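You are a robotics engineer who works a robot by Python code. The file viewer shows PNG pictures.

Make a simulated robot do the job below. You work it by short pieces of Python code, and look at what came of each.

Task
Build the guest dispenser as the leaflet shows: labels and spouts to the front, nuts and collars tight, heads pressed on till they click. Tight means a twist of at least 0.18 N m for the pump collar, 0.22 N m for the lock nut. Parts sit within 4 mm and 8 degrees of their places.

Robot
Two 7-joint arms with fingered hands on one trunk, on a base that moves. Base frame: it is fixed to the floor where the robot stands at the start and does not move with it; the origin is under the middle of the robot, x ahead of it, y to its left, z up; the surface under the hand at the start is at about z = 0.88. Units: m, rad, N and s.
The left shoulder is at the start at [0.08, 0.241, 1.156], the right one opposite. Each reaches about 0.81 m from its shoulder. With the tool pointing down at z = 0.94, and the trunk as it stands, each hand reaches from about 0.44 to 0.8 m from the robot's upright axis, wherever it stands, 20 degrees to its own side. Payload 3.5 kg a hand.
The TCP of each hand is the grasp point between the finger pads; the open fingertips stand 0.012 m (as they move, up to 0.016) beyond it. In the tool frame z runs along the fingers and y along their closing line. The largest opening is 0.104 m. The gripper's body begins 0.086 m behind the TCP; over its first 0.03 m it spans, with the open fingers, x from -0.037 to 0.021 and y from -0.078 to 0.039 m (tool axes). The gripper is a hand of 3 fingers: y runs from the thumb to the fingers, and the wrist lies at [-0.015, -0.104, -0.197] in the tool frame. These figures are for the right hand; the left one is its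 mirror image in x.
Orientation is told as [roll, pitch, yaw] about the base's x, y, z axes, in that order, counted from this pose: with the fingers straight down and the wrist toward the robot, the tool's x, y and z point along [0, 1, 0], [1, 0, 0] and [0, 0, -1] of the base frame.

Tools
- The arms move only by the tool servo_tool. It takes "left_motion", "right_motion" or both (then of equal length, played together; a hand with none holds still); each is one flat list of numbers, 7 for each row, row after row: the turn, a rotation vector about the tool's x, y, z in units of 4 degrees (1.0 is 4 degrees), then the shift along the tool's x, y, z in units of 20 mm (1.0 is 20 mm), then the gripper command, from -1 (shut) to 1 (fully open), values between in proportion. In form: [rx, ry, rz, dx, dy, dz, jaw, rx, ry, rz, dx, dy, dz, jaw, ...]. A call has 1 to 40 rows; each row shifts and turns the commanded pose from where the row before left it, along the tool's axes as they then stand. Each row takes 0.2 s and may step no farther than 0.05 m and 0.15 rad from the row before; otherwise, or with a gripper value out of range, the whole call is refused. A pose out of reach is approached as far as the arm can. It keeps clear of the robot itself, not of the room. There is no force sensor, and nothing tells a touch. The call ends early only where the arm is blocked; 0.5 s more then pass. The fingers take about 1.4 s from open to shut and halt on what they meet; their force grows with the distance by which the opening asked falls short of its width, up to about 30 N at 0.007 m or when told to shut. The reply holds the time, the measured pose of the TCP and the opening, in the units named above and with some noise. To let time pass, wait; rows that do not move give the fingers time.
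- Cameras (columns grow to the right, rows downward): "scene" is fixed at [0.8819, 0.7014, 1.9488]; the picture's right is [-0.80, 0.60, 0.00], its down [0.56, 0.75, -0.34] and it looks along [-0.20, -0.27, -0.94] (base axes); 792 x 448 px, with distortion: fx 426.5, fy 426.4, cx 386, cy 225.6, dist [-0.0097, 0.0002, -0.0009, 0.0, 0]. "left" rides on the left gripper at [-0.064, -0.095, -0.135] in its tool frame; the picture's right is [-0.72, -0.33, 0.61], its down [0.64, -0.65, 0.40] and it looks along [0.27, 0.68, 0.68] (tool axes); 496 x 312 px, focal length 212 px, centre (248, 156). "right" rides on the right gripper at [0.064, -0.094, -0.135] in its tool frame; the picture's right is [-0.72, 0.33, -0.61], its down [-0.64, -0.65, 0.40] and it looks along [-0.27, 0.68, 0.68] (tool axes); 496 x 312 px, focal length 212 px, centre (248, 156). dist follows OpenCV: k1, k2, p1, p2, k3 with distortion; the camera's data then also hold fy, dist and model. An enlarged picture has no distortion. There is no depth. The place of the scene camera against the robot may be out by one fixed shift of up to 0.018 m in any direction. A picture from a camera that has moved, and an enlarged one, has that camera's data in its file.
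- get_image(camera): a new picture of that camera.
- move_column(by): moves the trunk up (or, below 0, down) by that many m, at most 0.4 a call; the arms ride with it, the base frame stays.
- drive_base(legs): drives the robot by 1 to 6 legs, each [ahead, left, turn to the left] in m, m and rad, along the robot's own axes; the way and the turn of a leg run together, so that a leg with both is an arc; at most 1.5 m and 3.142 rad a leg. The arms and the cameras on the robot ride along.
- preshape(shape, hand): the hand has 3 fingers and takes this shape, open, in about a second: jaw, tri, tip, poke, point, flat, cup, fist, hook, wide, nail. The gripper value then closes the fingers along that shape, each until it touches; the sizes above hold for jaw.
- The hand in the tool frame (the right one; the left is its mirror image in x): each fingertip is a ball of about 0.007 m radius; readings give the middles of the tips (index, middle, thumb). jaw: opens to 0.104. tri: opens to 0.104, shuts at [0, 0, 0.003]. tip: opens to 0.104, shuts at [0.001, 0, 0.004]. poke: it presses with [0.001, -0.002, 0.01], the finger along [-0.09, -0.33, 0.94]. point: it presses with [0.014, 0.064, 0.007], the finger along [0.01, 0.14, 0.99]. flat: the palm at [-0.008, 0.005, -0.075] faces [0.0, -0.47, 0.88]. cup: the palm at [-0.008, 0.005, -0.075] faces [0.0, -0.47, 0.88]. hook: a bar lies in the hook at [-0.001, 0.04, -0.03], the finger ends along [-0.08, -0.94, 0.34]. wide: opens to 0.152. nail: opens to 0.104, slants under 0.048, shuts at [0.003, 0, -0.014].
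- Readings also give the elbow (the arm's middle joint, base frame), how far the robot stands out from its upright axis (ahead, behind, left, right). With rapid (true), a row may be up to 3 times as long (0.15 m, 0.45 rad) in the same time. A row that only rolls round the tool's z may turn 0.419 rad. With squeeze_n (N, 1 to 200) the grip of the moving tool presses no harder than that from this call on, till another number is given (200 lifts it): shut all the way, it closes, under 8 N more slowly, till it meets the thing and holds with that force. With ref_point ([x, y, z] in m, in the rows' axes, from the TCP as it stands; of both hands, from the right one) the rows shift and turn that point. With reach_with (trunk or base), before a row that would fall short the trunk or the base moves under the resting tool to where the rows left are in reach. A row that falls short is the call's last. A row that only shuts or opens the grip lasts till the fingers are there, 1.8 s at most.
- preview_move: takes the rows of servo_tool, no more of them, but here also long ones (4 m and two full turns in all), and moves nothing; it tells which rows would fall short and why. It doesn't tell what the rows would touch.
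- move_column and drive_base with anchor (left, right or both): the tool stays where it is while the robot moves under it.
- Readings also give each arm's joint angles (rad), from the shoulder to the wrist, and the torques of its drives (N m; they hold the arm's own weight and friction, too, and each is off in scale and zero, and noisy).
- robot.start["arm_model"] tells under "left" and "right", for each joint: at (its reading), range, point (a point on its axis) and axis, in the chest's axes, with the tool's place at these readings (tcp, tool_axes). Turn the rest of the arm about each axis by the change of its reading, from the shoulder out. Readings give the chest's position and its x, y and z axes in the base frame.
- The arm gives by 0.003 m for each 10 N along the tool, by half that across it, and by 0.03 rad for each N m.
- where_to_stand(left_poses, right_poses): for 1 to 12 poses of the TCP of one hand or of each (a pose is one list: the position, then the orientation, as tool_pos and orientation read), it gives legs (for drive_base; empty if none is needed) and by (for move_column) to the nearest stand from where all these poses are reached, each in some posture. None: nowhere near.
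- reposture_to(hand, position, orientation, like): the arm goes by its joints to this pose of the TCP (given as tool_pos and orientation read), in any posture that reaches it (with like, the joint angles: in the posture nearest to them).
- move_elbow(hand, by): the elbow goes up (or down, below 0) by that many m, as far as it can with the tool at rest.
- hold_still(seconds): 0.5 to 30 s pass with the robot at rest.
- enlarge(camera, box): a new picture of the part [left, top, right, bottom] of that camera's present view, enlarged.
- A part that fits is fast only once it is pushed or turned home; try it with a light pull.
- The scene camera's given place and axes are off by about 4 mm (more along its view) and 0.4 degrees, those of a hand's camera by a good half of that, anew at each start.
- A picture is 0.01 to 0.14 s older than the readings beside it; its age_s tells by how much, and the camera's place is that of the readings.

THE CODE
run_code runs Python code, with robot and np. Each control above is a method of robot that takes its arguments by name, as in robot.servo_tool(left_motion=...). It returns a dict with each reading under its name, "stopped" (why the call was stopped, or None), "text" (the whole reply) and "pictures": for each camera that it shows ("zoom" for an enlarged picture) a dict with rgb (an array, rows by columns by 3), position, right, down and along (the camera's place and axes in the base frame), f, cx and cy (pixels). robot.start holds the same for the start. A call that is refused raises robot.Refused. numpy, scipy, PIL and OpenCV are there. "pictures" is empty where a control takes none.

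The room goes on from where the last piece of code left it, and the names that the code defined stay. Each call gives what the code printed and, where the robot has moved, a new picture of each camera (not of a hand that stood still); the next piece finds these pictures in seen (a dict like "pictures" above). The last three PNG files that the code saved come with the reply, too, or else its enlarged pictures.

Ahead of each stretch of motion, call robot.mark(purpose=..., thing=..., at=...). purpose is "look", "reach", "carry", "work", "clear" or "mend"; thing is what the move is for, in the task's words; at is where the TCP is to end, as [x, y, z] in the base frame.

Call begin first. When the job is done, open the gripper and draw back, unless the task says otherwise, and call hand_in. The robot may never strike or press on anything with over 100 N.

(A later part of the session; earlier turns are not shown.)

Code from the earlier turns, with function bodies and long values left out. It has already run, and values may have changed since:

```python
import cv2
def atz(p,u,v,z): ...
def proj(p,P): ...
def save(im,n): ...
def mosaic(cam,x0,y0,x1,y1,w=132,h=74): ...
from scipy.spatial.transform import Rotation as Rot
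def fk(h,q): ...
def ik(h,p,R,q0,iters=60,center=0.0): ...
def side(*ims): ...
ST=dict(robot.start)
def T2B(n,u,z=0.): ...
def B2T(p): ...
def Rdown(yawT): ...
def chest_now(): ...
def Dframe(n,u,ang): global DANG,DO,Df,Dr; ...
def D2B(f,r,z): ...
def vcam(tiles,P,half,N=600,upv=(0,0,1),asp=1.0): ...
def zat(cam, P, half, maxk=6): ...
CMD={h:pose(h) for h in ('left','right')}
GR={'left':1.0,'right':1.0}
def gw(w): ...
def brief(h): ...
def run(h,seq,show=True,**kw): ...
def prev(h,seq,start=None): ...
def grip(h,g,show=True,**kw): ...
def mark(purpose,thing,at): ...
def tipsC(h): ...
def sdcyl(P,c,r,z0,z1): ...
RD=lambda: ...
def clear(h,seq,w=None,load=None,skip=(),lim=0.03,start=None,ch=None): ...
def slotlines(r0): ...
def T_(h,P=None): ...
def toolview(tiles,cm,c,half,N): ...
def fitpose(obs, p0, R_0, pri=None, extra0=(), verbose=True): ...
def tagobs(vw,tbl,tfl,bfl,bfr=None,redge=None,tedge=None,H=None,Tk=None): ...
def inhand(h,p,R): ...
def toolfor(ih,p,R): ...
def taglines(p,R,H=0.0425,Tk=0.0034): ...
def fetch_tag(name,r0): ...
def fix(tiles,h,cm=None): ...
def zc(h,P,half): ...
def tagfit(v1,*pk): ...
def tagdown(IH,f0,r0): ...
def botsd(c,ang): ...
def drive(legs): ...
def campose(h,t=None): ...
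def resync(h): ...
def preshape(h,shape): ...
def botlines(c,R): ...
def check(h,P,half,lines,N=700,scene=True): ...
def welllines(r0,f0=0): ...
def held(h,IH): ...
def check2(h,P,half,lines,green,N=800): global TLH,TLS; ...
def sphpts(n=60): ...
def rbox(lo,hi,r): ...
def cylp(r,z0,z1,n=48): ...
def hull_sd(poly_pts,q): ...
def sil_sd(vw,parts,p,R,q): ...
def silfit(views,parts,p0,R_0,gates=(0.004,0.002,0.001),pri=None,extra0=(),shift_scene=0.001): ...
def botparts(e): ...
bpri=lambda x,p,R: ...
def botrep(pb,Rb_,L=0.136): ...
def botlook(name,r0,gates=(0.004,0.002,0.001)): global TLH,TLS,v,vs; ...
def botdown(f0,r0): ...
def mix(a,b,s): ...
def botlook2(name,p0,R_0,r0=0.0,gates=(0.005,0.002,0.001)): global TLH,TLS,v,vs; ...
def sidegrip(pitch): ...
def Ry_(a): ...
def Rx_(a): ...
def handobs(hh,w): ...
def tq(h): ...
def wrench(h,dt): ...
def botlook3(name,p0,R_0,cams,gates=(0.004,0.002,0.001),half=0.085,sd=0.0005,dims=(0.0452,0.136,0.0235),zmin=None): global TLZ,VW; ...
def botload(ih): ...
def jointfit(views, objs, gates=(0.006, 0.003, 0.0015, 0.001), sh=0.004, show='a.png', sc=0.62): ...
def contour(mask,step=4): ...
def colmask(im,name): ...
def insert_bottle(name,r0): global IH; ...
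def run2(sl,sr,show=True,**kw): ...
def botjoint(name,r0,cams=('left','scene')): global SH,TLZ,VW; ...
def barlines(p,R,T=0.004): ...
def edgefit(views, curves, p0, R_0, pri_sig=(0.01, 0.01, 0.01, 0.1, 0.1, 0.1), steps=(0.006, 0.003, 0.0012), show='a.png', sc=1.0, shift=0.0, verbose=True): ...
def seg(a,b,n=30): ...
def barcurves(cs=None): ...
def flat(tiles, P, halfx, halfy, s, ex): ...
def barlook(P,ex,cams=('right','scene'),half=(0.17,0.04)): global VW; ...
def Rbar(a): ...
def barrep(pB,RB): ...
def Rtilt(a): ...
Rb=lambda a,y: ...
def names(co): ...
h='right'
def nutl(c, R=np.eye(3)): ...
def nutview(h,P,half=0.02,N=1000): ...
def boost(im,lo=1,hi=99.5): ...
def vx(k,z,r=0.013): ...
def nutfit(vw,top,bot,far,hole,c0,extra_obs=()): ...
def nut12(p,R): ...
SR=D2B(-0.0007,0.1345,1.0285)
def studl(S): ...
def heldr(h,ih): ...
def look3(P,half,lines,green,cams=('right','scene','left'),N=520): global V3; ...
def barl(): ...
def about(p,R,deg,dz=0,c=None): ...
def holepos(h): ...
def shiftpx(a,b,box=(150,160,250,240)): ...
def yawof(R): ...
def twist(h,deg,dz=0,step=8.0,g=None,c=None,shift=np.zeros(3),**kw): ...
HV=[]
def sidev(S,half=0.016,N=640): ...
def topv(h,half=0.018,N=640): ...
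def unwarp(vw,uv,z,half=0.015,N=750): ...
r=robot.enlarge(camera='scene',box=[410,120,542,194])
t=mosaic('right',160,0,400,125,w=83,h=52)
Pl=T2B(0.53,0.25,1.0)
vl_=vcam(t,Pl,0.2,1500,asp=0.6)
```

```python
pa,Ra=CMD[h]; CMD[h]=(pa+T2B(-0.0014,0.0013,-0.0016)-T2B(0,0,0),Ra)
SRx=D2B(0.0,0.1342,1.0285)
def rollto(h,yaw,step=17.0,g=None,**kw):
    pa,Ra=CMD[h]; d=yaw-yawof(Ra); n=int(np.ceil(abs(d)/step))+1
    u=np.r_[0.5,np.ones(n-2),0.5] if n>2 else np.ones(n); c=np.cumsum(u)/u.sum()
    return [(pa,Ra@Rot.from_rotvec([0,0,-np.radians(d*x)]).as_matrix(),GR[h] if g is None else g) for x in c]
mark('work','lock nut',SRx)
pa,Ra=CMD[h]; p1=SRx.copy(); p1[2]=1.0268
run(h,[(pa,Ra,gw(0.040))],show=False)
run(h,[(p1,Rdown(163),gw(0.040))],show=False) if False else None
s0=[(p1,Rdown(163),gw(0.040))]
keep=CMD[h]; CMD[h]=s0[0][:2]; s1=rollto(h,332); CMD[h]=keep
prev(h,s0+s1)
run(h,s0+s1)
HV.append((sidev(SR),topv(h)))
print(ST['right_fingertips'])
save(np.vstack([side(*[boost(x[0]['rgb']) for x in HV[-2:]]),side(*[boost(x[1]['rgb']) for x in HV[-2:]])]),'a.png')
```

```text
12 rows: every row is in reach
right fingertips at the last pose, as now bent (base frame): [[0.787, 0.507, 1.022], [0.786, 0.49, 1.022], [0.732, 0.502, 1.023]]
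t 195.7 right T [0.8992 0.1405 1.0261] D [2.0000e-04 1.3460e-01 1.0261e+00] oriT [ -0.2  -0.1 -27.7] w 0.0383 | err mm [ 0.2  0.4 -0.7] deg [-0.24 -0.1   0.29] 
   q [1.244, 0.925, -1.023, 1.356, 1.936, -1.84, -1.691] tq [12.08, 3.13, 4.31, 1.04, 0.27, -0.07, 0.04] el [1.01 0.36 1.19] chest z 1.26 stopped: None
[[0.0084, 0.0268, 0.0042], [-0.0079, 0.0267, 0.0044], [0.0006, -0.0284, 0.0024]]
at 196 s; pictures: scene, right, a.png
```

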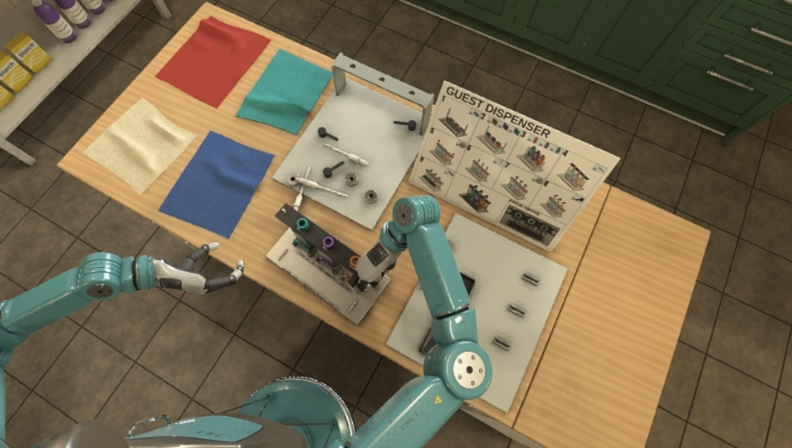

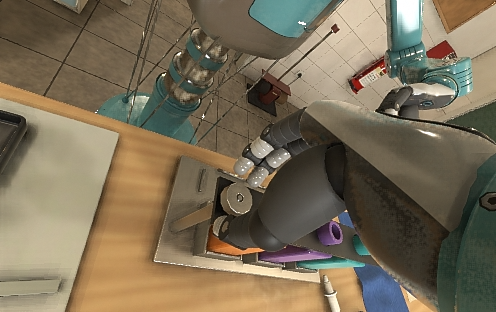

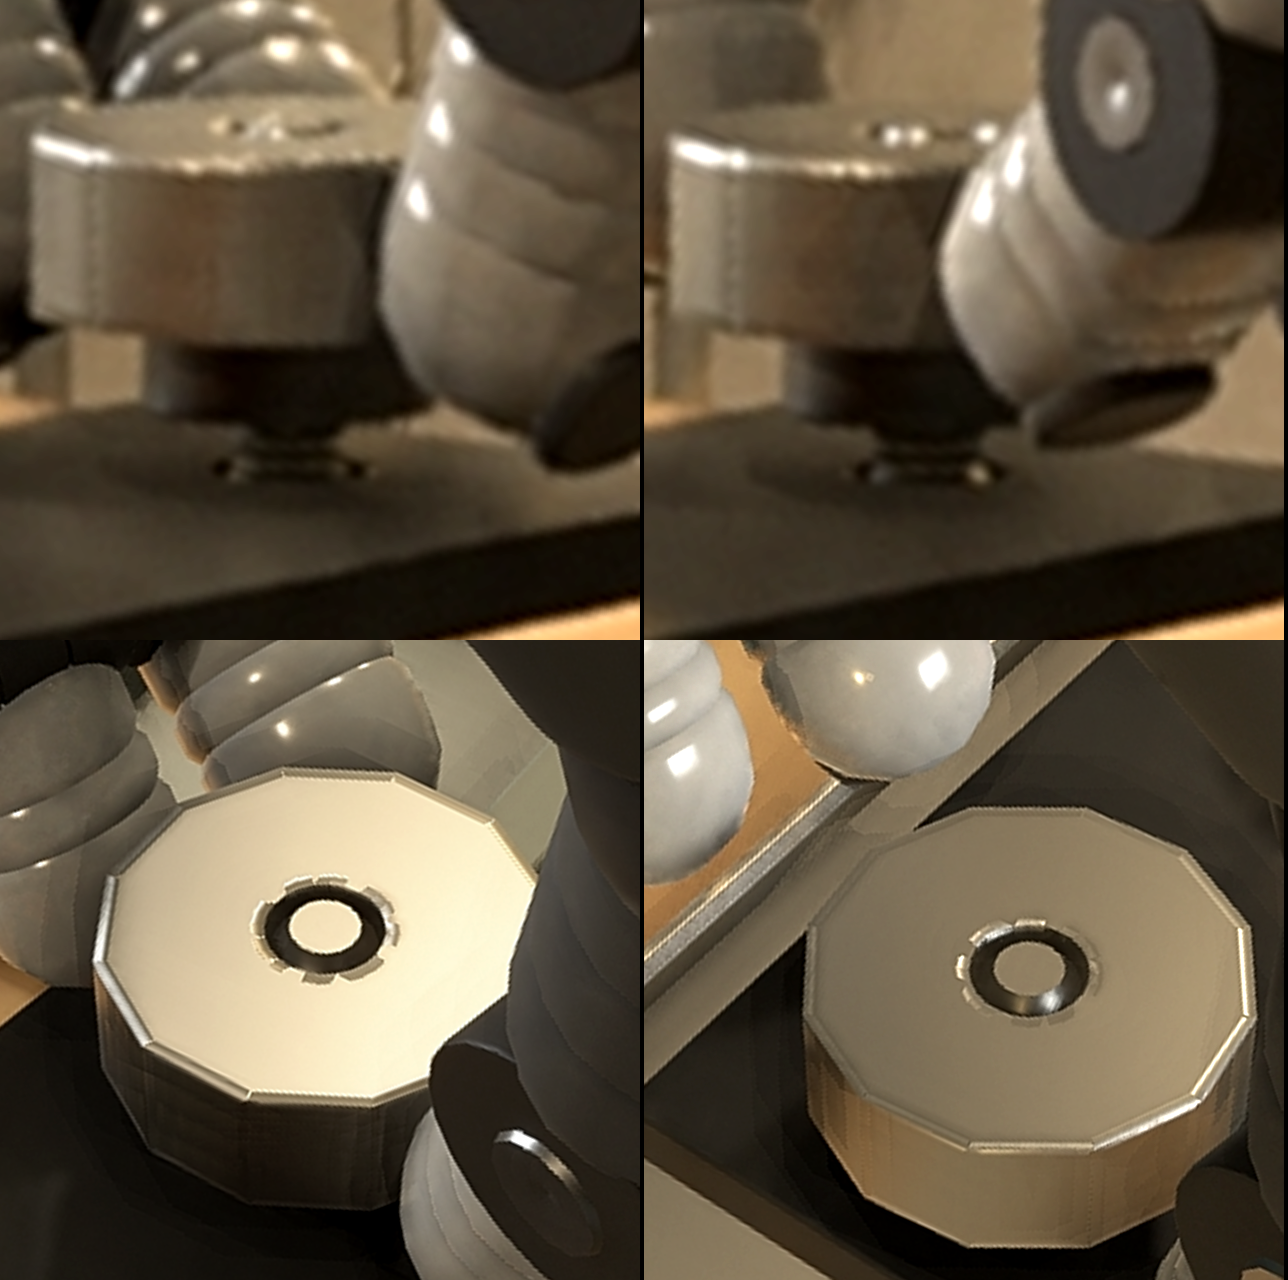

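```python
def findhole(vw):
    g=cv2.GaussianBlur(cv2.cvtColor(vw['rgb'],cv2.COLOR_RGB2GRAY),(0,0),2).astype(np.float32)
    T_=np.zeros((121,161),np.float32); cv2.ellipse(T_,(80,60),(59,45),0,0,360,-1,-1); cv2.ellipse(T_,(80,60),(36,27),0,0,360,0,-1)
    m=cv2.matchTemplate(g[160:480,160:480],T_,cv2.TM_CCOEFF_NORMED); j=np.unravel_index(m.argmax(),m.shape); return (160+j[1]+80,160+j[0]+60)
def showHV(k=2,z=1.0285):
    rows=[side(*[cv2.resize(boost(x[0]['rgb']),(500,500),interpolation=cv2.INTER_AREA) for x in HV[-k:]]),side(*[boost(unwarp(x[1],findhole(x[1]),z,0.016,500)) for x in HV[-k:]])]
    save(np.vstack(rows),'a.png')
t0=tq(h); mark('work','lock nut',CMD[h][0])
grip(h,-1,squeeze_n=20); print(ST['right_fingertips'],wrench(h,tq(h)-t0))
HV.append((sidev(SR),topv(h)))
twist(h,-45,-0.0003,c=CMD[h][0]); print(ST['right_fingertips'])
HV.append((sidev(SR),topv(h))); showHV(3)
```

```text
t 197.5 right T [0.8988 0.1408 1.0257] D [-3.0000e-04  1.3480e-01  1.0257e+00] oriT [ -0.1  -0.1 -27.8] w 0.017 | err mm [-0.2  0.7 -1.1] deg [-0.12 -0.11  0.18] 
   q [1.243, 0.925, -1.023, 1.356, 1.934, -1.838, -1.688] tq [12.56, 2.95, 4.75, 1.6, 0.53, 0.07, 0.01] el [1.01 0.36 1.19] chest z 1.26 stopped: None
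[[0.0096, 0.0129, 0.004], [-0.0087, 0.0153, 0.0039], [-0.0002, -0.0174, 0.0033]] (array([-0.9,  0.6, -1.2]), array([ 0.05, -0.07, -0.  ]))
t 199.1 right T [0.8989 0.1402 1.0257] D [-2.0000e-04  1.3420e-01  1.0257e+00] oriT [ -0.1  -0.1 -72.8] w 0.016 | err mm [-0.2 -0.  -0.8] deg [-0.16  0.01  0.2 ] 
   q [1.108, 1.21, -0.979, 1.693, 1.934, -1.295, -1.019] tq [10.15, 6.48, 6.05, 0.84, 0.43, 0.64, 0.02] el [1.05 0.44 1.2 ] chest z 1.258 stopped: None
[[0.0095, 0.0124, 0.0039], [-0.0075, 0.014, 0.004], [-0.0005, -0.017, 0.003]]
at 199 s; pictures: scene, right, a.png
```

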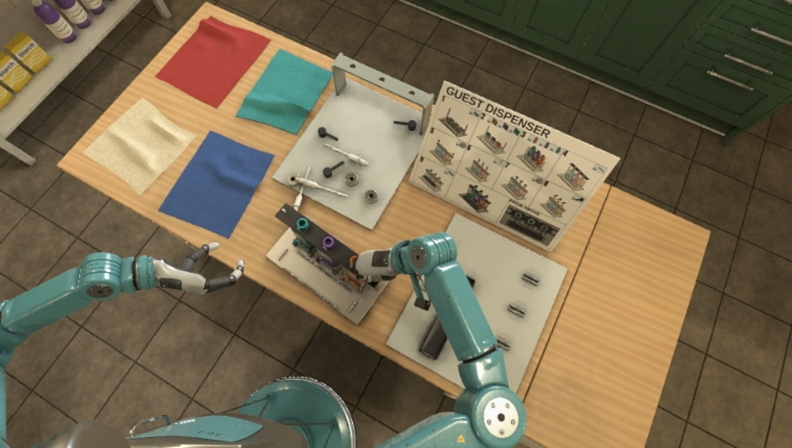

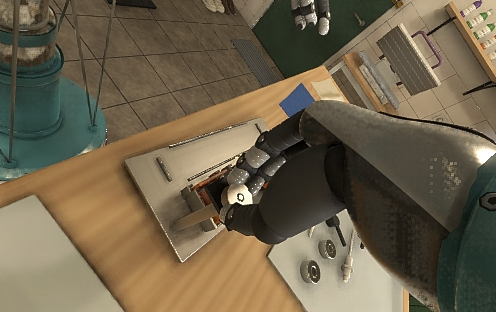

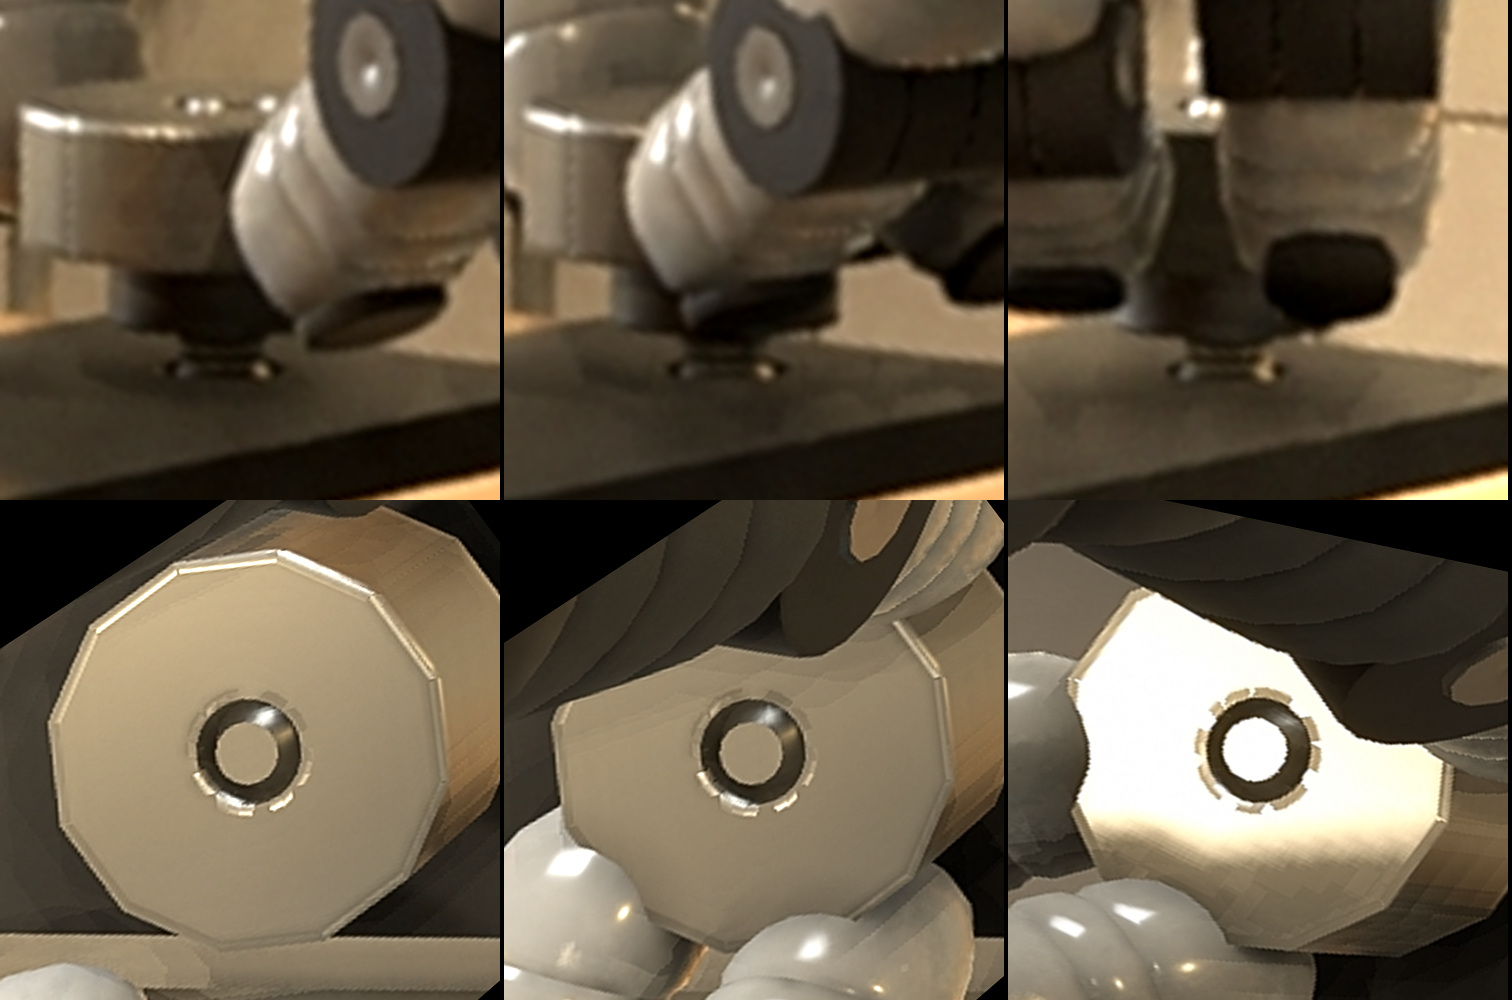

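```python
mark('work','lock nut',CMD[h][0])
twist(h,-(yawof(CMD[h][1])-160),-0.0008,c=CMD[h][0],step=8.5); print(ST['right_fingertips'])
HV.append((sidev(SR),topv(h))); showHV(3)
```

```text
t 202.5 right T [0.8978 0.1407 1.0249] D [-0.0013  0.1345  1.0249] oriT [  0.3   0.  160.1] w 0.016 | err mm [-1.3  0.5 -0.8] deg [-0.29 -0.02  0.12] 
   q [1.117, 1.031, -1.058, 2.22, 0.726, -1.934, 1.751] tq [9.1, 4.65, 4.39, 1.13, -0.04, -0.66, -0.09] el [1.03 0.4  1.17] chest z 1.2564 stopped: None
[[0.0088, 0.0136, 0.0039], [-0.0102, 0.015, 0.0042], [0.0003, -0.0172, 0.0021]]
at 203 s; pictures: scene, right, a.png
```

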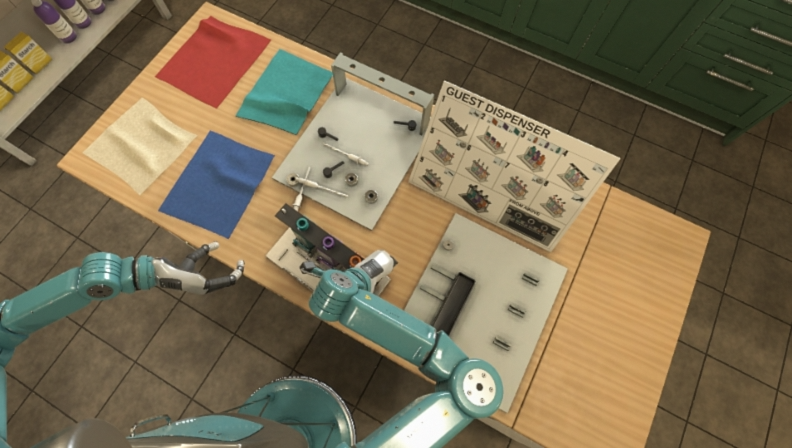

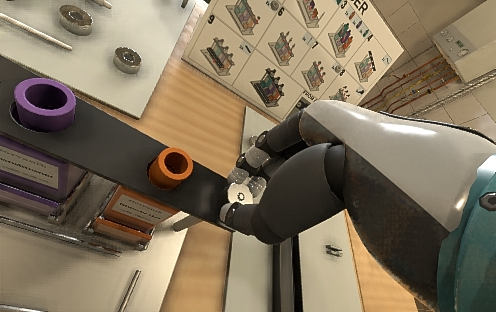

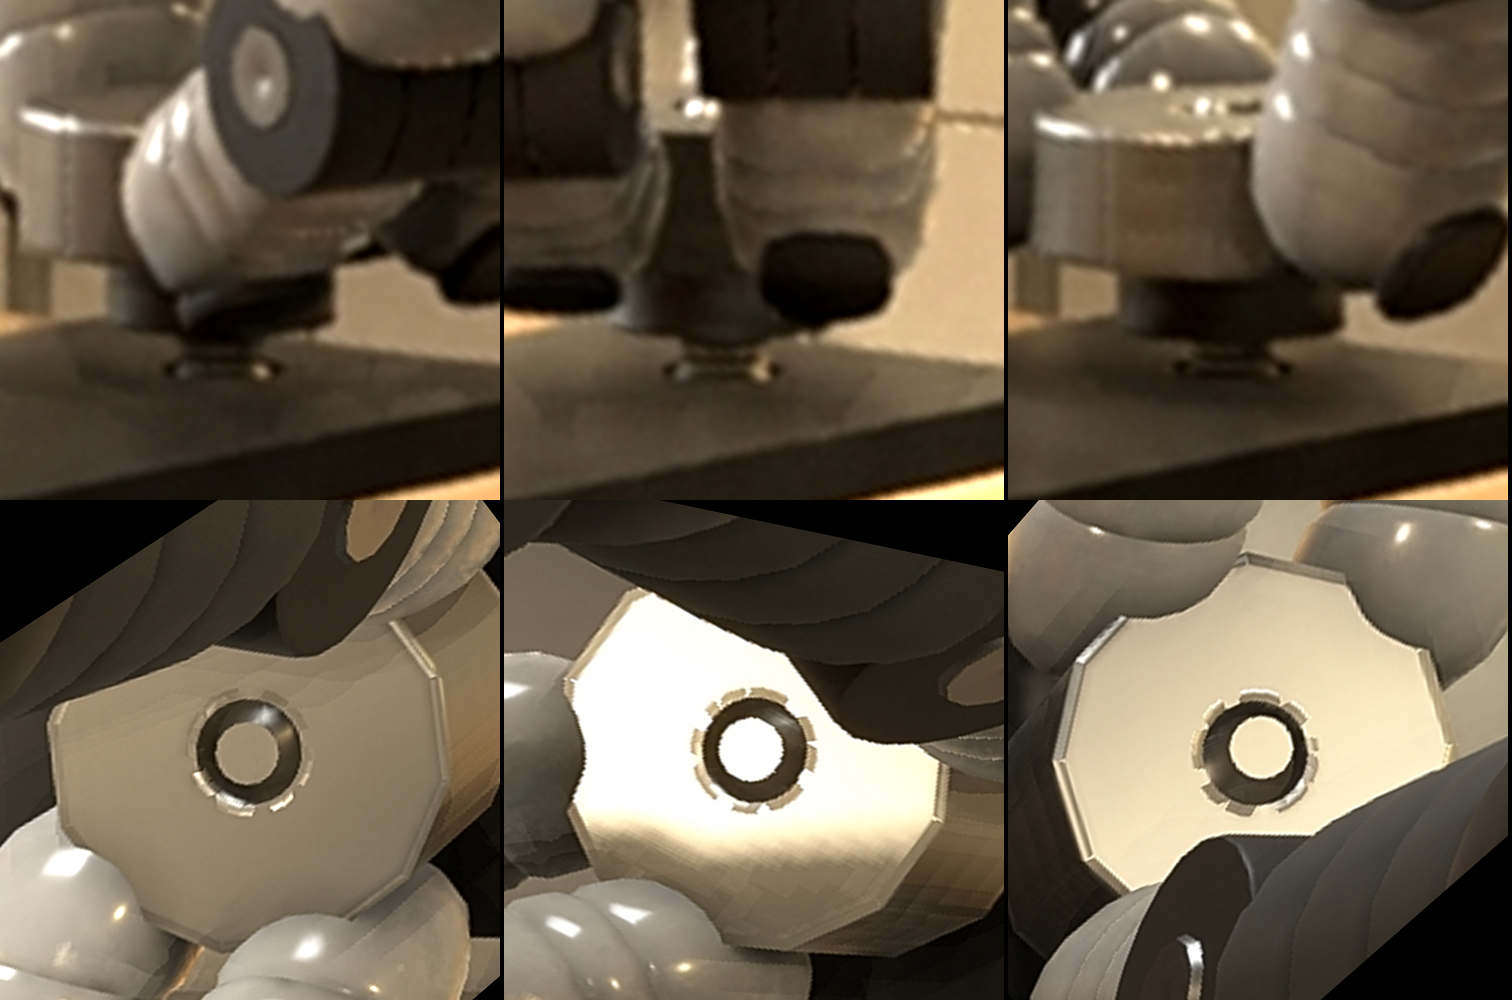

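```python
print(ST["right joints allow a turn about the tool's z of"])
def roll(h,deg,step=17.0,g=None,start=None):
    pa,Ra=CMD[h] if start is None else start; n=int(np.ceil(abs(deg)/step))+1
    u=np.r_[0.5,np.ones(n-2),0.5] if n>2 else np.ones(n); c=np.cumsum(u)/u.sum()
    return [(pa,Ra@Rot.from_rotvec([0,0,-np.radians(deg*x)]).as_matrix(),GR[h] if g is None else g) for x in c]
prev(h,roll(h,-100,step=10))
prev(h,roll(h,280,step=10))
for dz in (0,0.1,0.2):
    ch=chest_now(); ch=(ch[0]+[0,0,dz],ch[1]); q=np.array(ST['right_joint angles']); out=[]
    for rng in (range(160,59,-20),range(160,441,20)):
        q=np.array(ST['right_joint angles'])
        for y in rng:
            q,e=ik(h,ch[1].T@(CMD[h][0]-ch[0]),ch[1].T@Rdown(y),q,iters=100,center=0.2)
            if y<170 or y>330: print(dz,y,round(e,3),q.round(2),B2T(ch[0]+ch[1]@fk(h,q)[2][3]).round(2))
            if e>0.01: break
```

```text
[1.222, -4.538]
11 rows: right hand would fall short: row 10, 11 (row 10: joint 3, 7 at its end (1 is at the shoulder); short by 0.001 m and 0.175 rad; another posture of the arm reaches the last pose; with reach_with the robot looks for a place from which the rows are in reach)
right fingertips at the last pose, as now bent (base frame): [[0.752, 0.514, 1.02], [0.771, 0.514, 1.02], [0.758, 0.483, 1.022]]
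29 rows: right hand would fall short: row 28, 29 (row 28: joint 6, 7 at its end (1 is at the shoulder); short by 0.002 m and 0.175 rad; another posture of the arm reaches the last pose; with reach_with the robot looks for a place from which the rows are in reach)
right fingertips at the last pose, as now bent (base frame): [[0.748, 0.51, 1.02], [0.766, 0.517, 1.02], [0.764, 0.484, 1.022]]
0 160 0.0 [ 1.32  1.08 -1.3   2.23  0.81 -1.86  1.84] [1.02 0.4  1.21]
0 140 0.0 [ 1.57  0.97 -1.58  2.11  1.   -1.96  2.24] [1.   0.36 1.24]
0 120 0.0 [ 1.74  0.86 -1.78  1.96  1.24 -1.98  2.59] [0.99 0.33 1.27]
0 100 0.0 [ 1.81  0.77 -1.88  1.79  1.46 -1.98  2.86] [0.98 0.31 1.28]
0 80 0.003 [ 2.2   0.48 -2.54  1.61  2.02 -1.58  2.97] [1.   0.24 1.38]
0 60 0.034 [ 2.09  0.45 -2.54  1.29  2.22 -1.7   2.97] [0.99 0.23 1.35]
0 160 0.0 [ 1.32  1.08 -1.3   2.23  0.81 -1.86  1.84] [1.02 0.4  1.21]
0 340 0.0 [ 1.36  0.91 -1.19  1.32  1.99 -1.86 -1.82] [1.   0.35 1.2 ]
0 360 0.0 [ 1.47  0.83 -1.36  1.27  1.97 -1.98 -2.11] [0.99 0.33 1.22]
0 380 0.0 [ 1.66  0.77 -1.68  1.27  2.01 -1.98 -2.44] [0.98 0.31 1.25]
0 400 0.0 [ 1.76  0.72 -1.85  1.34  1.95 -1.98 -2.72] [0.98 0.29 1.27]
0 420 0.0 [ 1.81  0.7  -1.91  1.47  1.83 -1.98 -2.96] [0.98 0.29 1.28]
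0 440 0.038 [ 1.81  0.73 -1.89  1.76  1.67 -1.98 -2.97] [0.98 0.3  1.28]
0.1 160 0.0 [ 0.88  1.   -1.12  2.12  0.49 -1.75  1.8 ] [1.04 0.4  1.23]
0.1 140 0.0 [ 0.98  0.89 -1.19  2.01  0.58 -1.96  2.11] [1.03 0.36 1.23]
0.1 120 0.0 [ 1.27  0.83 -1.51  1.86  0.9  -1.98  2.54] [1.   0.33 1.27]
0.1 100 0.0 [ 1.39  0.75 -1.63  1.7   1.15 -1.98  2.84] [0.99 0.31 1.29]
0.1 80 0.018 [ 1.41  0.69 -1.62  1.45  1.33 -1.98  2.97] [0.99 0.29 1.29]
0.1 160 0.0 [ 0.88  1.   -1.12  2.12  0.49 -1.75  1.8 ] [1.04 0.4  1.23]
0.1 340 0.0 [ 1.14  0.84 -1.13  1.21  1.83 -1.75 -1.97] [1.01 0.34 1.26]
0.1 360 0.0 [ 1.25  0.77 -1.3   1.15  1.81 -1.86 -2.25] [1.   0.31 1.27]
0.1 380 0.0 [ 1.34  0.71 -1.46  1.16  1.75 -1.92 -2.52] [0.99 0.29 1.28]
0.1 400 0.0 [ 1.42  0.68 -1.61  1.24  1.68 -1.94 -2.76] [0.99 0.28 1.29]
0.1 420 0.002 [ 1.47  0.68 -1.71  1.38  1.57 -1.93 -2.97] [0.98 0.28 1.3 ]
0.1 440 0.078 [ 1.79  0.73 -2.17  1.64  1.61 -1.72 -2.97] [0.98 0.3  1.37]
0.2 160 0.0 [ 0.55  0.85 -0.96  1.9   0.21 -1.58  1.73] [1.08 0.38 1.27]
0.2 140 0.0 [ 0.43  0.59 -0.67  1.8   0.03 -1.83  1.75] [1.11 0.33 1.22]
0.2 120 0.0 [ 0.32 -0.   -0.07  1.65 -0.66 -1.83  1.41] [1.2  0.2  1.17]
0.2 100 0.0 [ 0.45 -0.22  0.19  1.48 -0.94 -1.84  1.55] [1.19 0.13 1.19]
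0.2 80 0.0 [ 0.62 -0.31  0.43  1.3  -1.11 -1.87  1.79] [1.17 0.1  1.22]
0.2 60 0.0 [ 0.82 -0.36  0.76  1.12 -1.27 -1.88  2.06] [1.14 0.07 1.25]
0.2 160 0.0 [ 0.55  0.85 -0.96  1.9   0.21 -1.58  1.73] [1.08 0.38 1.27]
0.2 340 0.0 [ 0.97  0.68 -1.04  0.94  1.66 -1.67 -2.17] [1.02 0.3  1.31]
0.2 360 0.0 [ 1.07  0.6  -1.21  0.85  1.61 -1.77 -2.46] [1.01 0.28 1.32]
0.2 380 0.0 [ 1.14  0.56 -1.37  0.86  1.56 -1.81 -2.7 ] [1.01 0.26 1.33]
0.2 400 0.0 [ 1.2   0.54 -1.54  0.96  1.51 -1.81 -2.91] [1.   0.25 1.33]
0.2 420 0.044 [ 1.45  0.59 -2.02  1.19  1.65 -1.62 -2.97] [0.98 0.26 1.39]
at 203 s; pictures: scene
```

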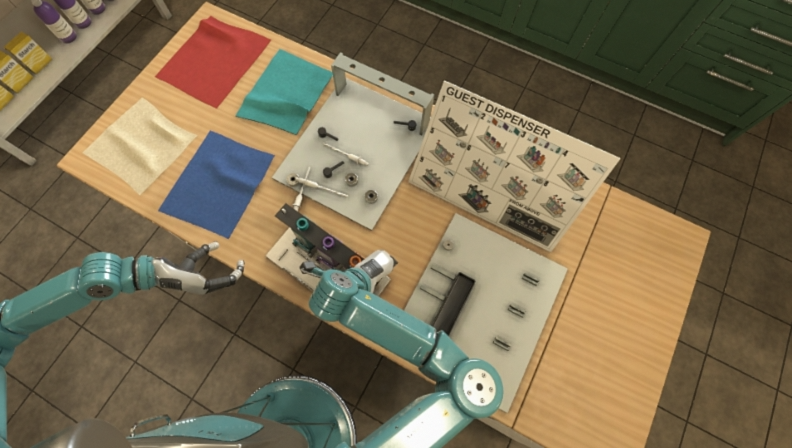

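```python
mark('work','lock nut',CMD[h][0])
run(h,roll(h,-45,step=10))
HV.append((sidev(SR),topv(h)))
run(h,[(*CMD[h],gw(0.040))],show=False)
s=roll(h,395-115,step=18); clear(h,s,skip=('postR','bar'))
run(h,s)
HV.append((sidev(SR),topv(h))); showHV(3)
```

```text
t 204.2 right T [0.898  0.1391 1.0239] D [-8.0000e-04  1.3300e-01  1.0239e+00] oriT [ 5.000e-01 -1.000e-01  1.148e+02] w 0.0162 | err mm [-1.  -1.1 -1.8] deg [-0.27  0.39 -0.21] 
   q [1.709, 0.834, -1.747, 1.915, 1.26, -2.012, 2.662] tq [9.49, -1.36, 3.75, 0.27, 0.45, -0.76, -0.13] el [0.99 0.33 1.26] chest z 1.2569 stopped: None
clear: {'botorange': (1, 10, 'z-0.01')} wrist dist 0.29..0.50 rows 17
t 209.7 right T [0.8992 0.1385 1.0246] D [4.0000e-04 1.3250e-01 1.0246e+00] oriT [ 0.2 -0.2 35.3] w 0.041 | err mm [ 0.1 -1.7 -1.1] deg [0.28 0.03 0.32] 
   q [1.798, 0.7, -1.936, 1.307, 2.023, -1.925, -2.684] tq [13.68, -0.96, 4.1, -1.02, 0.13, -0.53, 0.0] el [0.98 0.29 1.28] chest z 1.2583 stopped: None
at 210 s; pictures: scene, right, a.png
```

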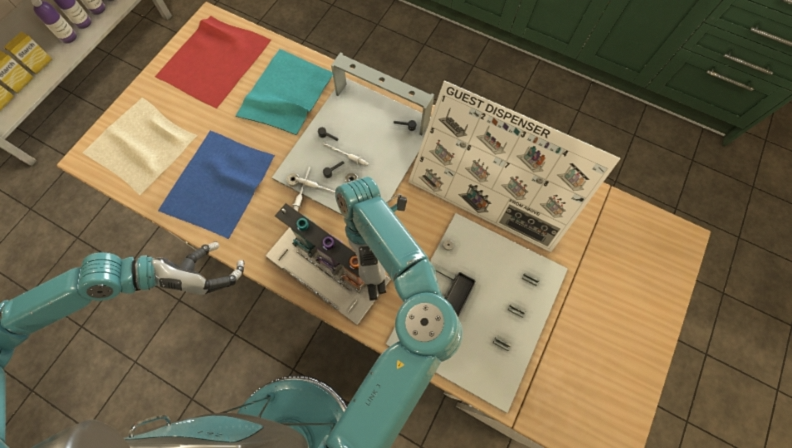

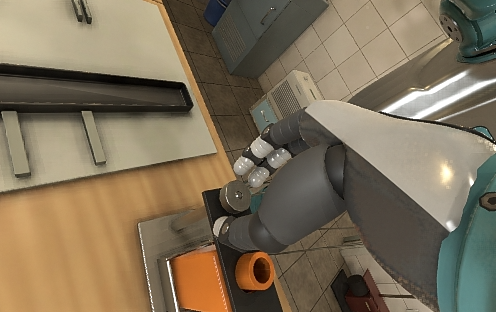

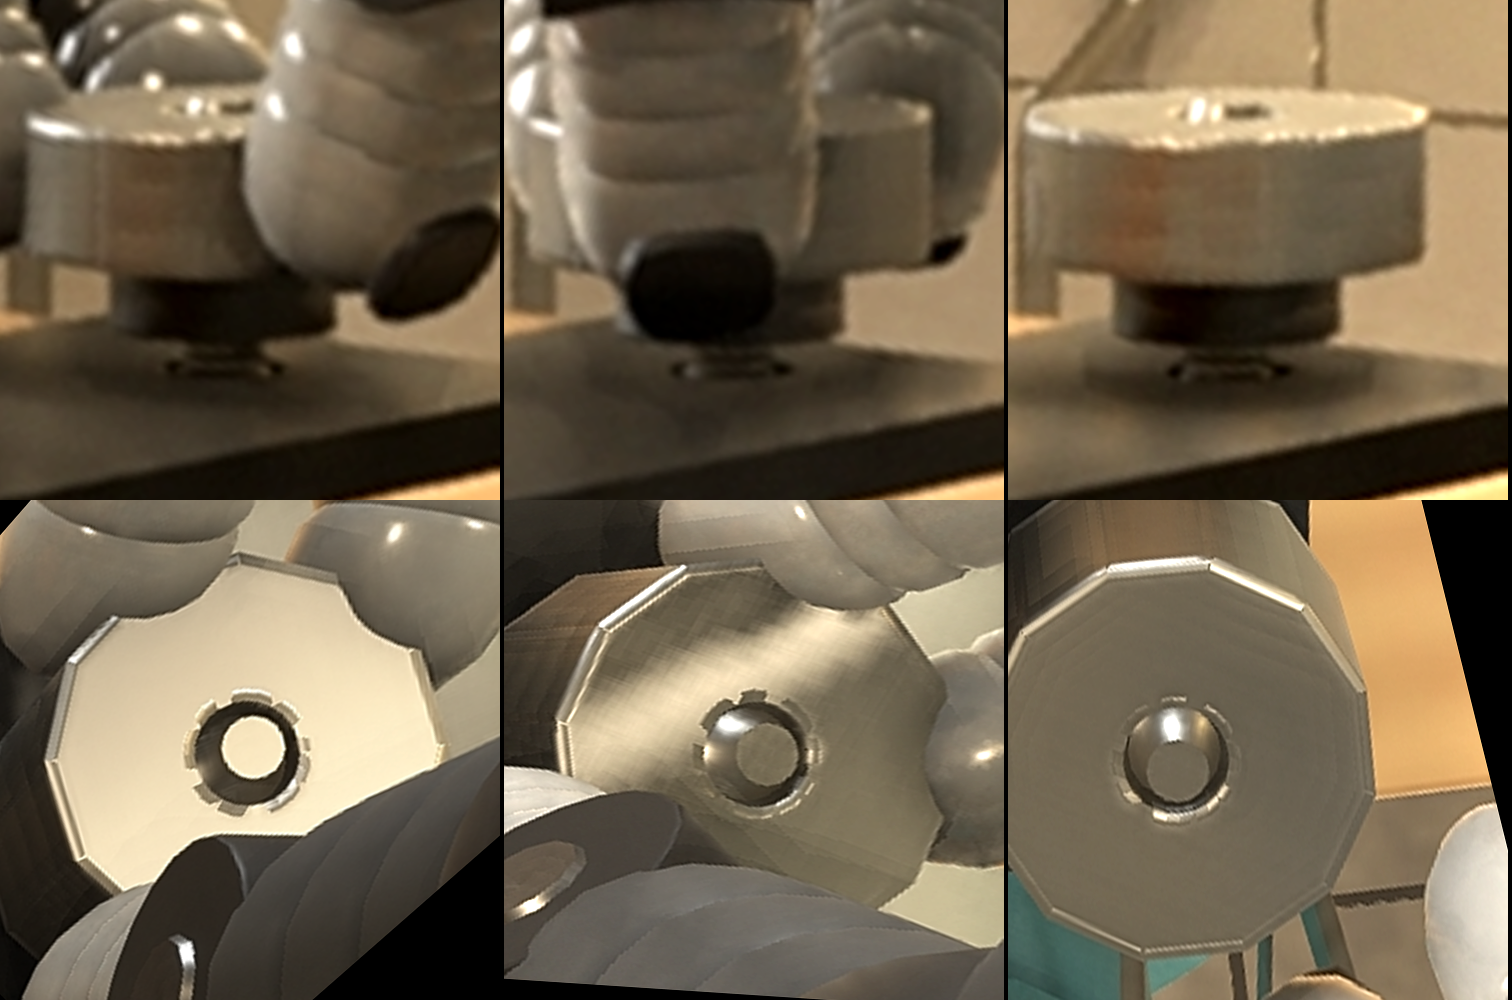

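```python
mark('work','lock nut',CMD[h][0])
grip(h,-1,show=False)
run(h,roll(h,-280,step=14))
HV.append((sidev(SR),topv(h)))
run(h,[(*CMD[h],gw(0.038))]+[(p,R,gw(0.038)) for p,R,_ in roll(h,280,step=20)],show=False)
HV.append((sidev(SR),topv(h))); showHV(3); brief(h)
```

```text
t 216.2 right T [0.8983 0.1391 1.0244] D [-6.0000e-04  1.3300e-01  1.0244e+00] oriT [-0.000e+00  1.000e-01  1.151e+02] w 0.0154 | err mm [-0.8 -1.1 -1.3] deg [-0.04 -0.04  0.13] 
   q [1.885, 0.801, -1.974, 1.915, 1.363, -1.876, 2.688] tq [10.99, -2.81, 4.43, -0.7, 0.01, -0.35, -0.1] el [0.99 0.32 1.3 ] chest z 1.2576 stopped: None
t 221.0 right T [0.8985 0.1399 1.0248] D [-5.0000e-04  1.3380e-01  1.0248e+00] oriT [ 0.1 -0.3 35.4] w 0.037 | err mm [-0.5 -0.3 -0.9] deg [ 0.31 -0.05  0.43] 
   q [1.805, 0.698, -1.946, 1.309, 2.028, -1.922, -2.691] tq [12.99, -2.24, 3.85, -1.56, 0.03, -0.54, 0.02] el [0.98 0.29 1.28] chest z 1.2591 stopped: None
at 221 s; pictures: scene, right, a.png
```

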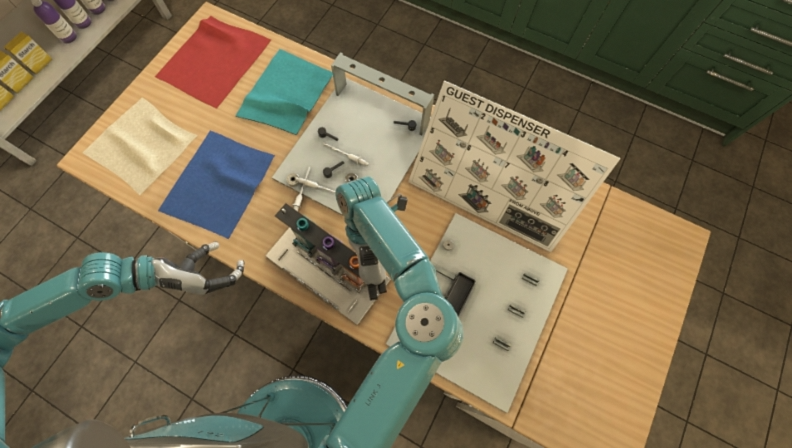

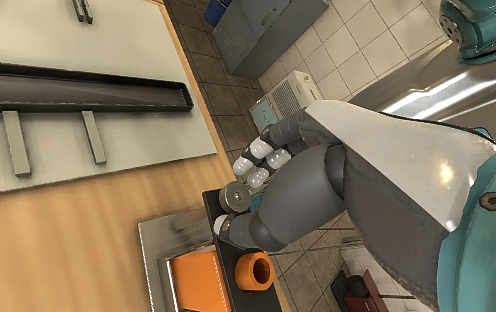

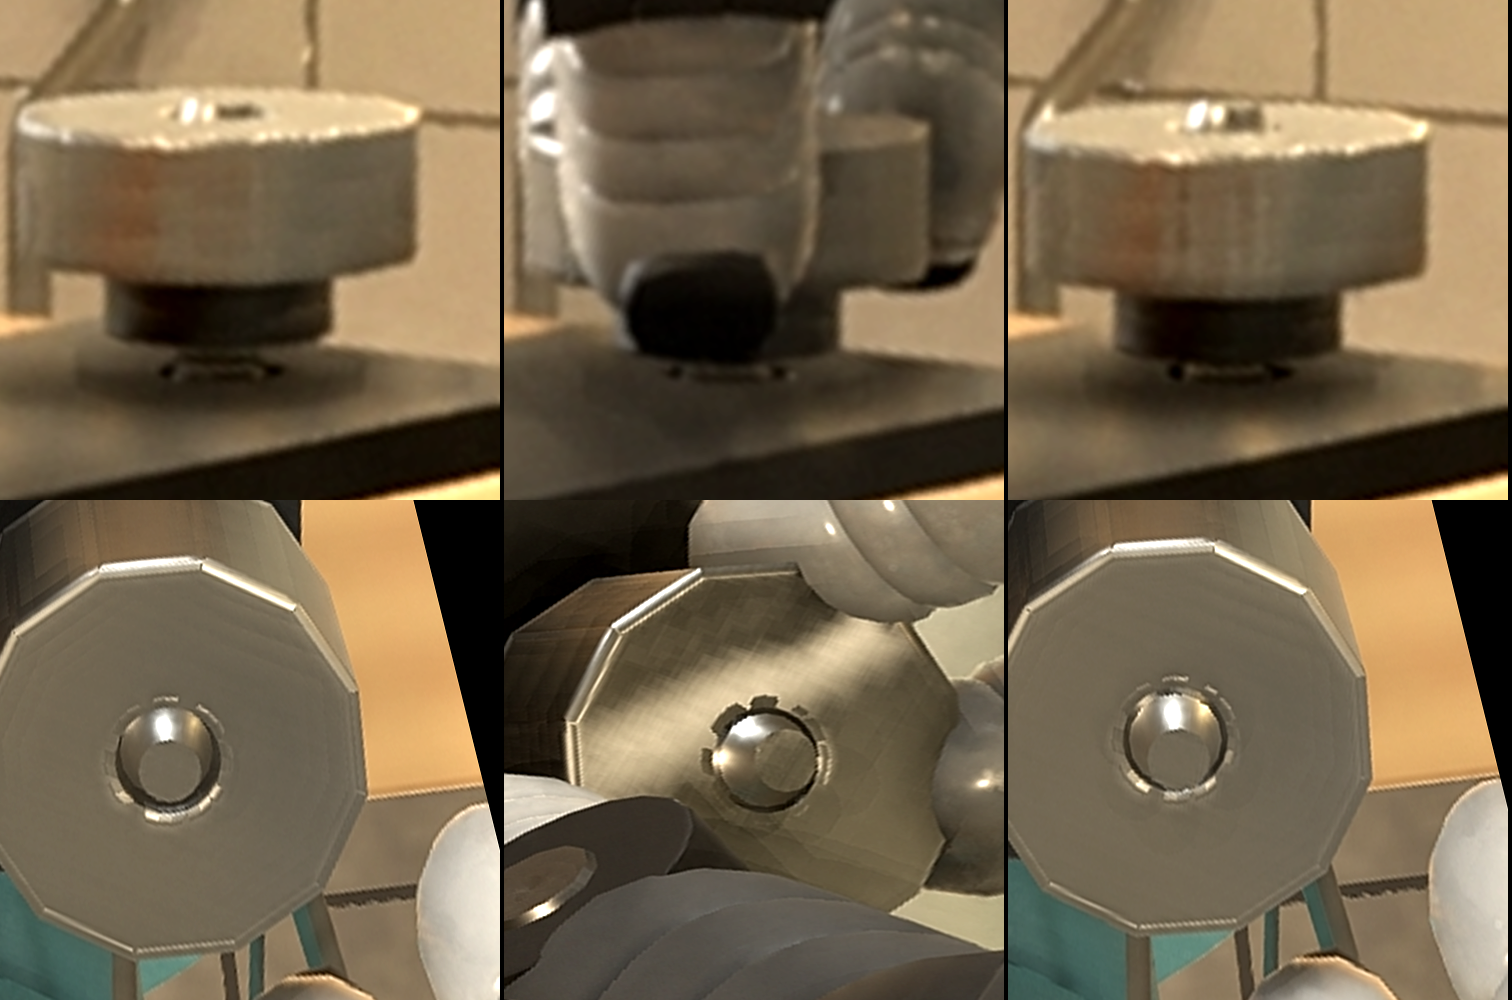

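```python
def stroke(h,deg=280,step=14,back=True,S=None,wopen=0.038,**kw):
    grip(h,-1,show=False,**kw)
    run(h,roll(h,-deg,step=step))
    HV.append((sidev(S),topv(h)))
    if back:
        run(h,[(*CMD[h],gw(wopen))]+[(p,R,gw(wopen)) for p,R,_ in roll(h,deg,step=20)],show=False)
        HV.append((sidev(S),topv(h))); brief(h)
mark('work','lock nut',CMD[h][0])
stroke(h,S=SR); HV.append(HV[-3]); showHV(3)
```

```text
t 227.3 right T [0.8968 0.1393 1.0246] D [-0.0021  0.1331  1.0246] oriT [ 2.00e-01 -1.00e-01  1.15e+02] w 0.0145 | err mm [-2.2 -0.8 -1.1] deg [-0.06  0.2  -0.04] 
   q [1.888, 0.789, -1.991, 1.904, 1.363, -1.866, 2.695] tq [11.07, -3.6, 4.67, -0.59, 0.1, -0.26, -0.03] el [0.99 0.32 1.3 ] chest z 1.2602 stopped: None
t 232.1 right T [0.9002 0.1375 1.0238] D [0.0015 0.1317 1.0238] oriT [-0.1 -0.1 35.1] w 0.0385 | err mm [ 1.1 -2.7 -1.9] deg [ 0.04 -0.16  0.14] 
   q [1.799, 0.696, -1.946, 1.302, 2.032, -1.915, -2.69] tq [13.96, -0.67, 4.46, -0.9, 0.09, -0.53, -0.07] el [0.98 0.29 1.28] chest z 1.2605 stopped: None
at 232 s; pictures: scene, a.png
```

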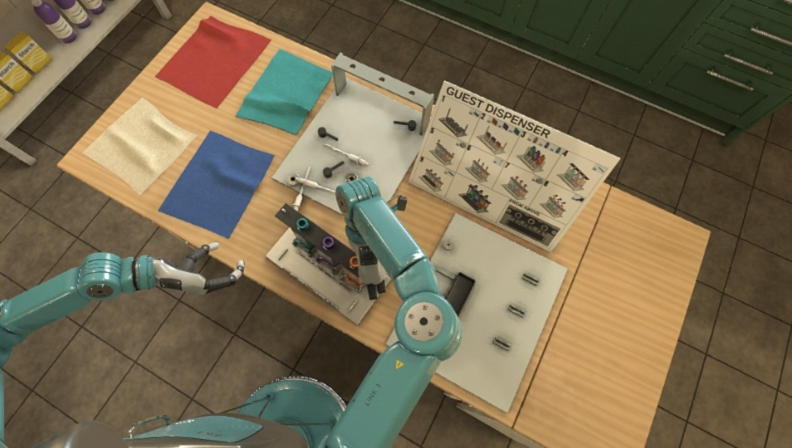

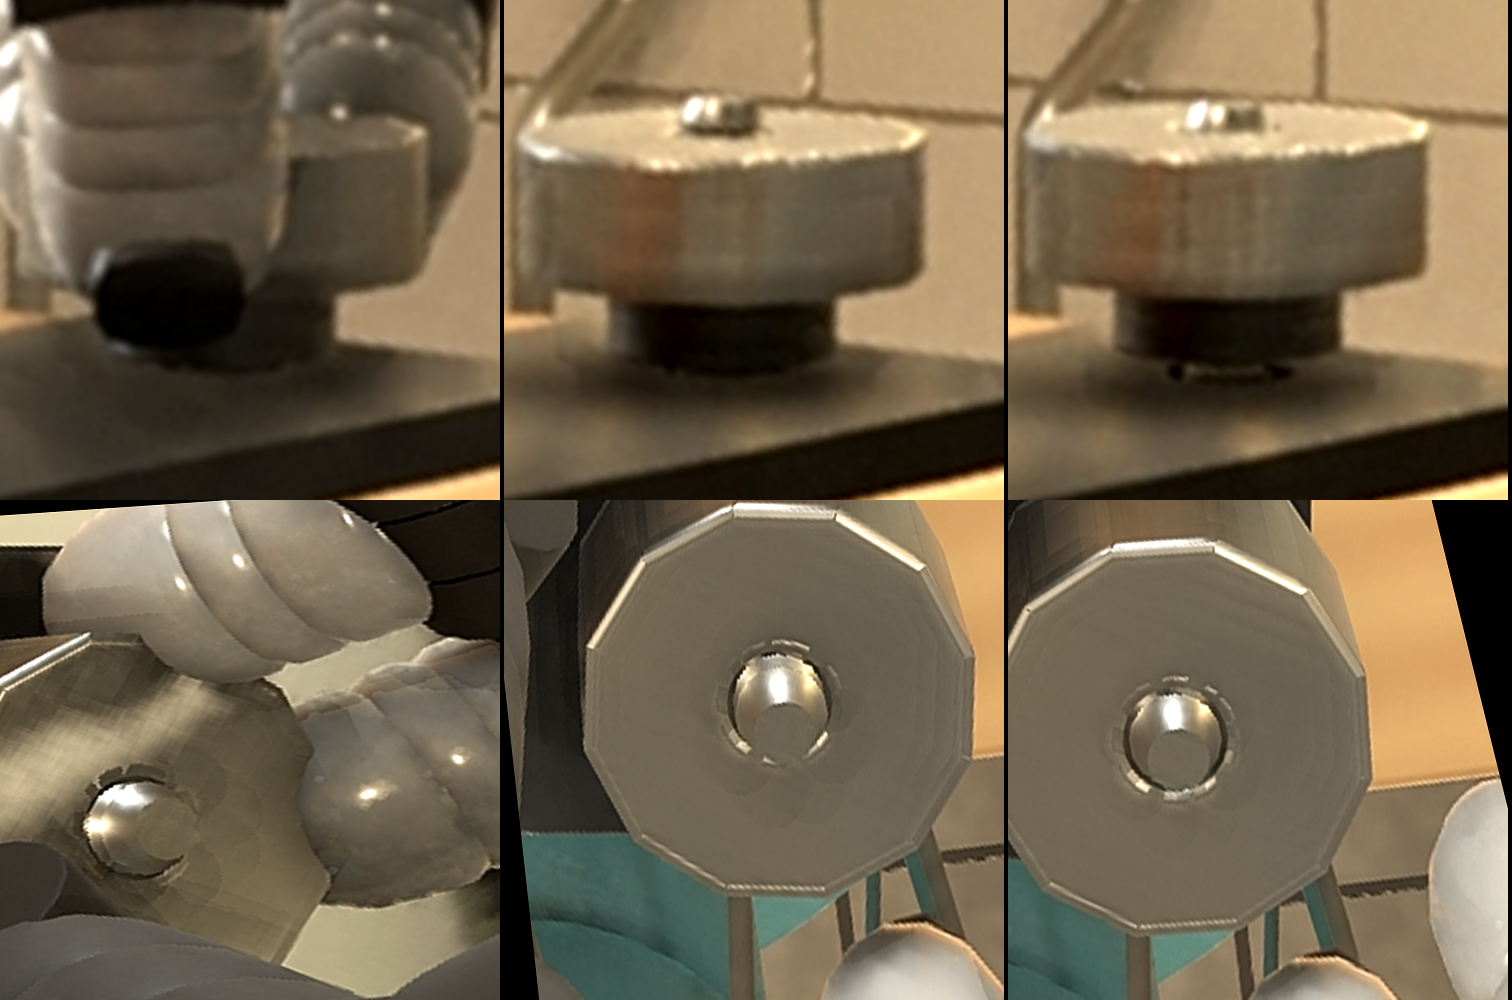

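```python
mark('work','lock nut',CMD[h][0])
pa,Ra=CMD[h]; run(h,[(pa+T2B(0.0003,0.0012,0)-T2B(0,0,0),Ra,gw(0.033))],show=False)
grip(h,-1,show=False); HV.append((sidev(SR),topv(h)))
run(h,roll(h,-210,step=14)); print(ST['right_fingertips'])
HV.append((sidev(SR),topv(h)))
def showT(k=3):
    save(np.vstack([side(*[cv2.resize(boost(x[j]['rgb']),(500,500),interpolation=cv2.INTER_AREA) for x in HV[-k:]]) for j in (0,1)]),'a.png')
showT(3)
```

```text
t 238.5 right T [0.8972 0.1392 1.0236] D [-0.0017  0.133   1.0236] oriT [   0.2    0.  -174.8] w 0.0149 | err mm [-2.2 -2.2 -2.1] deg [-0.2  -0.11  0.16] 
   q [1.988, 1.22, -2.082, 2.281, 0.857, -1.307, 1.604] tq [9.11, -4.18, 4.71, 0.83, -0.14, -0.27, -0.14] el [1.04 0.44 1.29] chest z 1.26 stopped: None
[[0.0103, 0.0123, 0.0037], [-0.0124, 0.0094, 0.0024], [0.0017, -0.0178, 0.0015]]
at 239 s; pictures: scene, right, a.png
```

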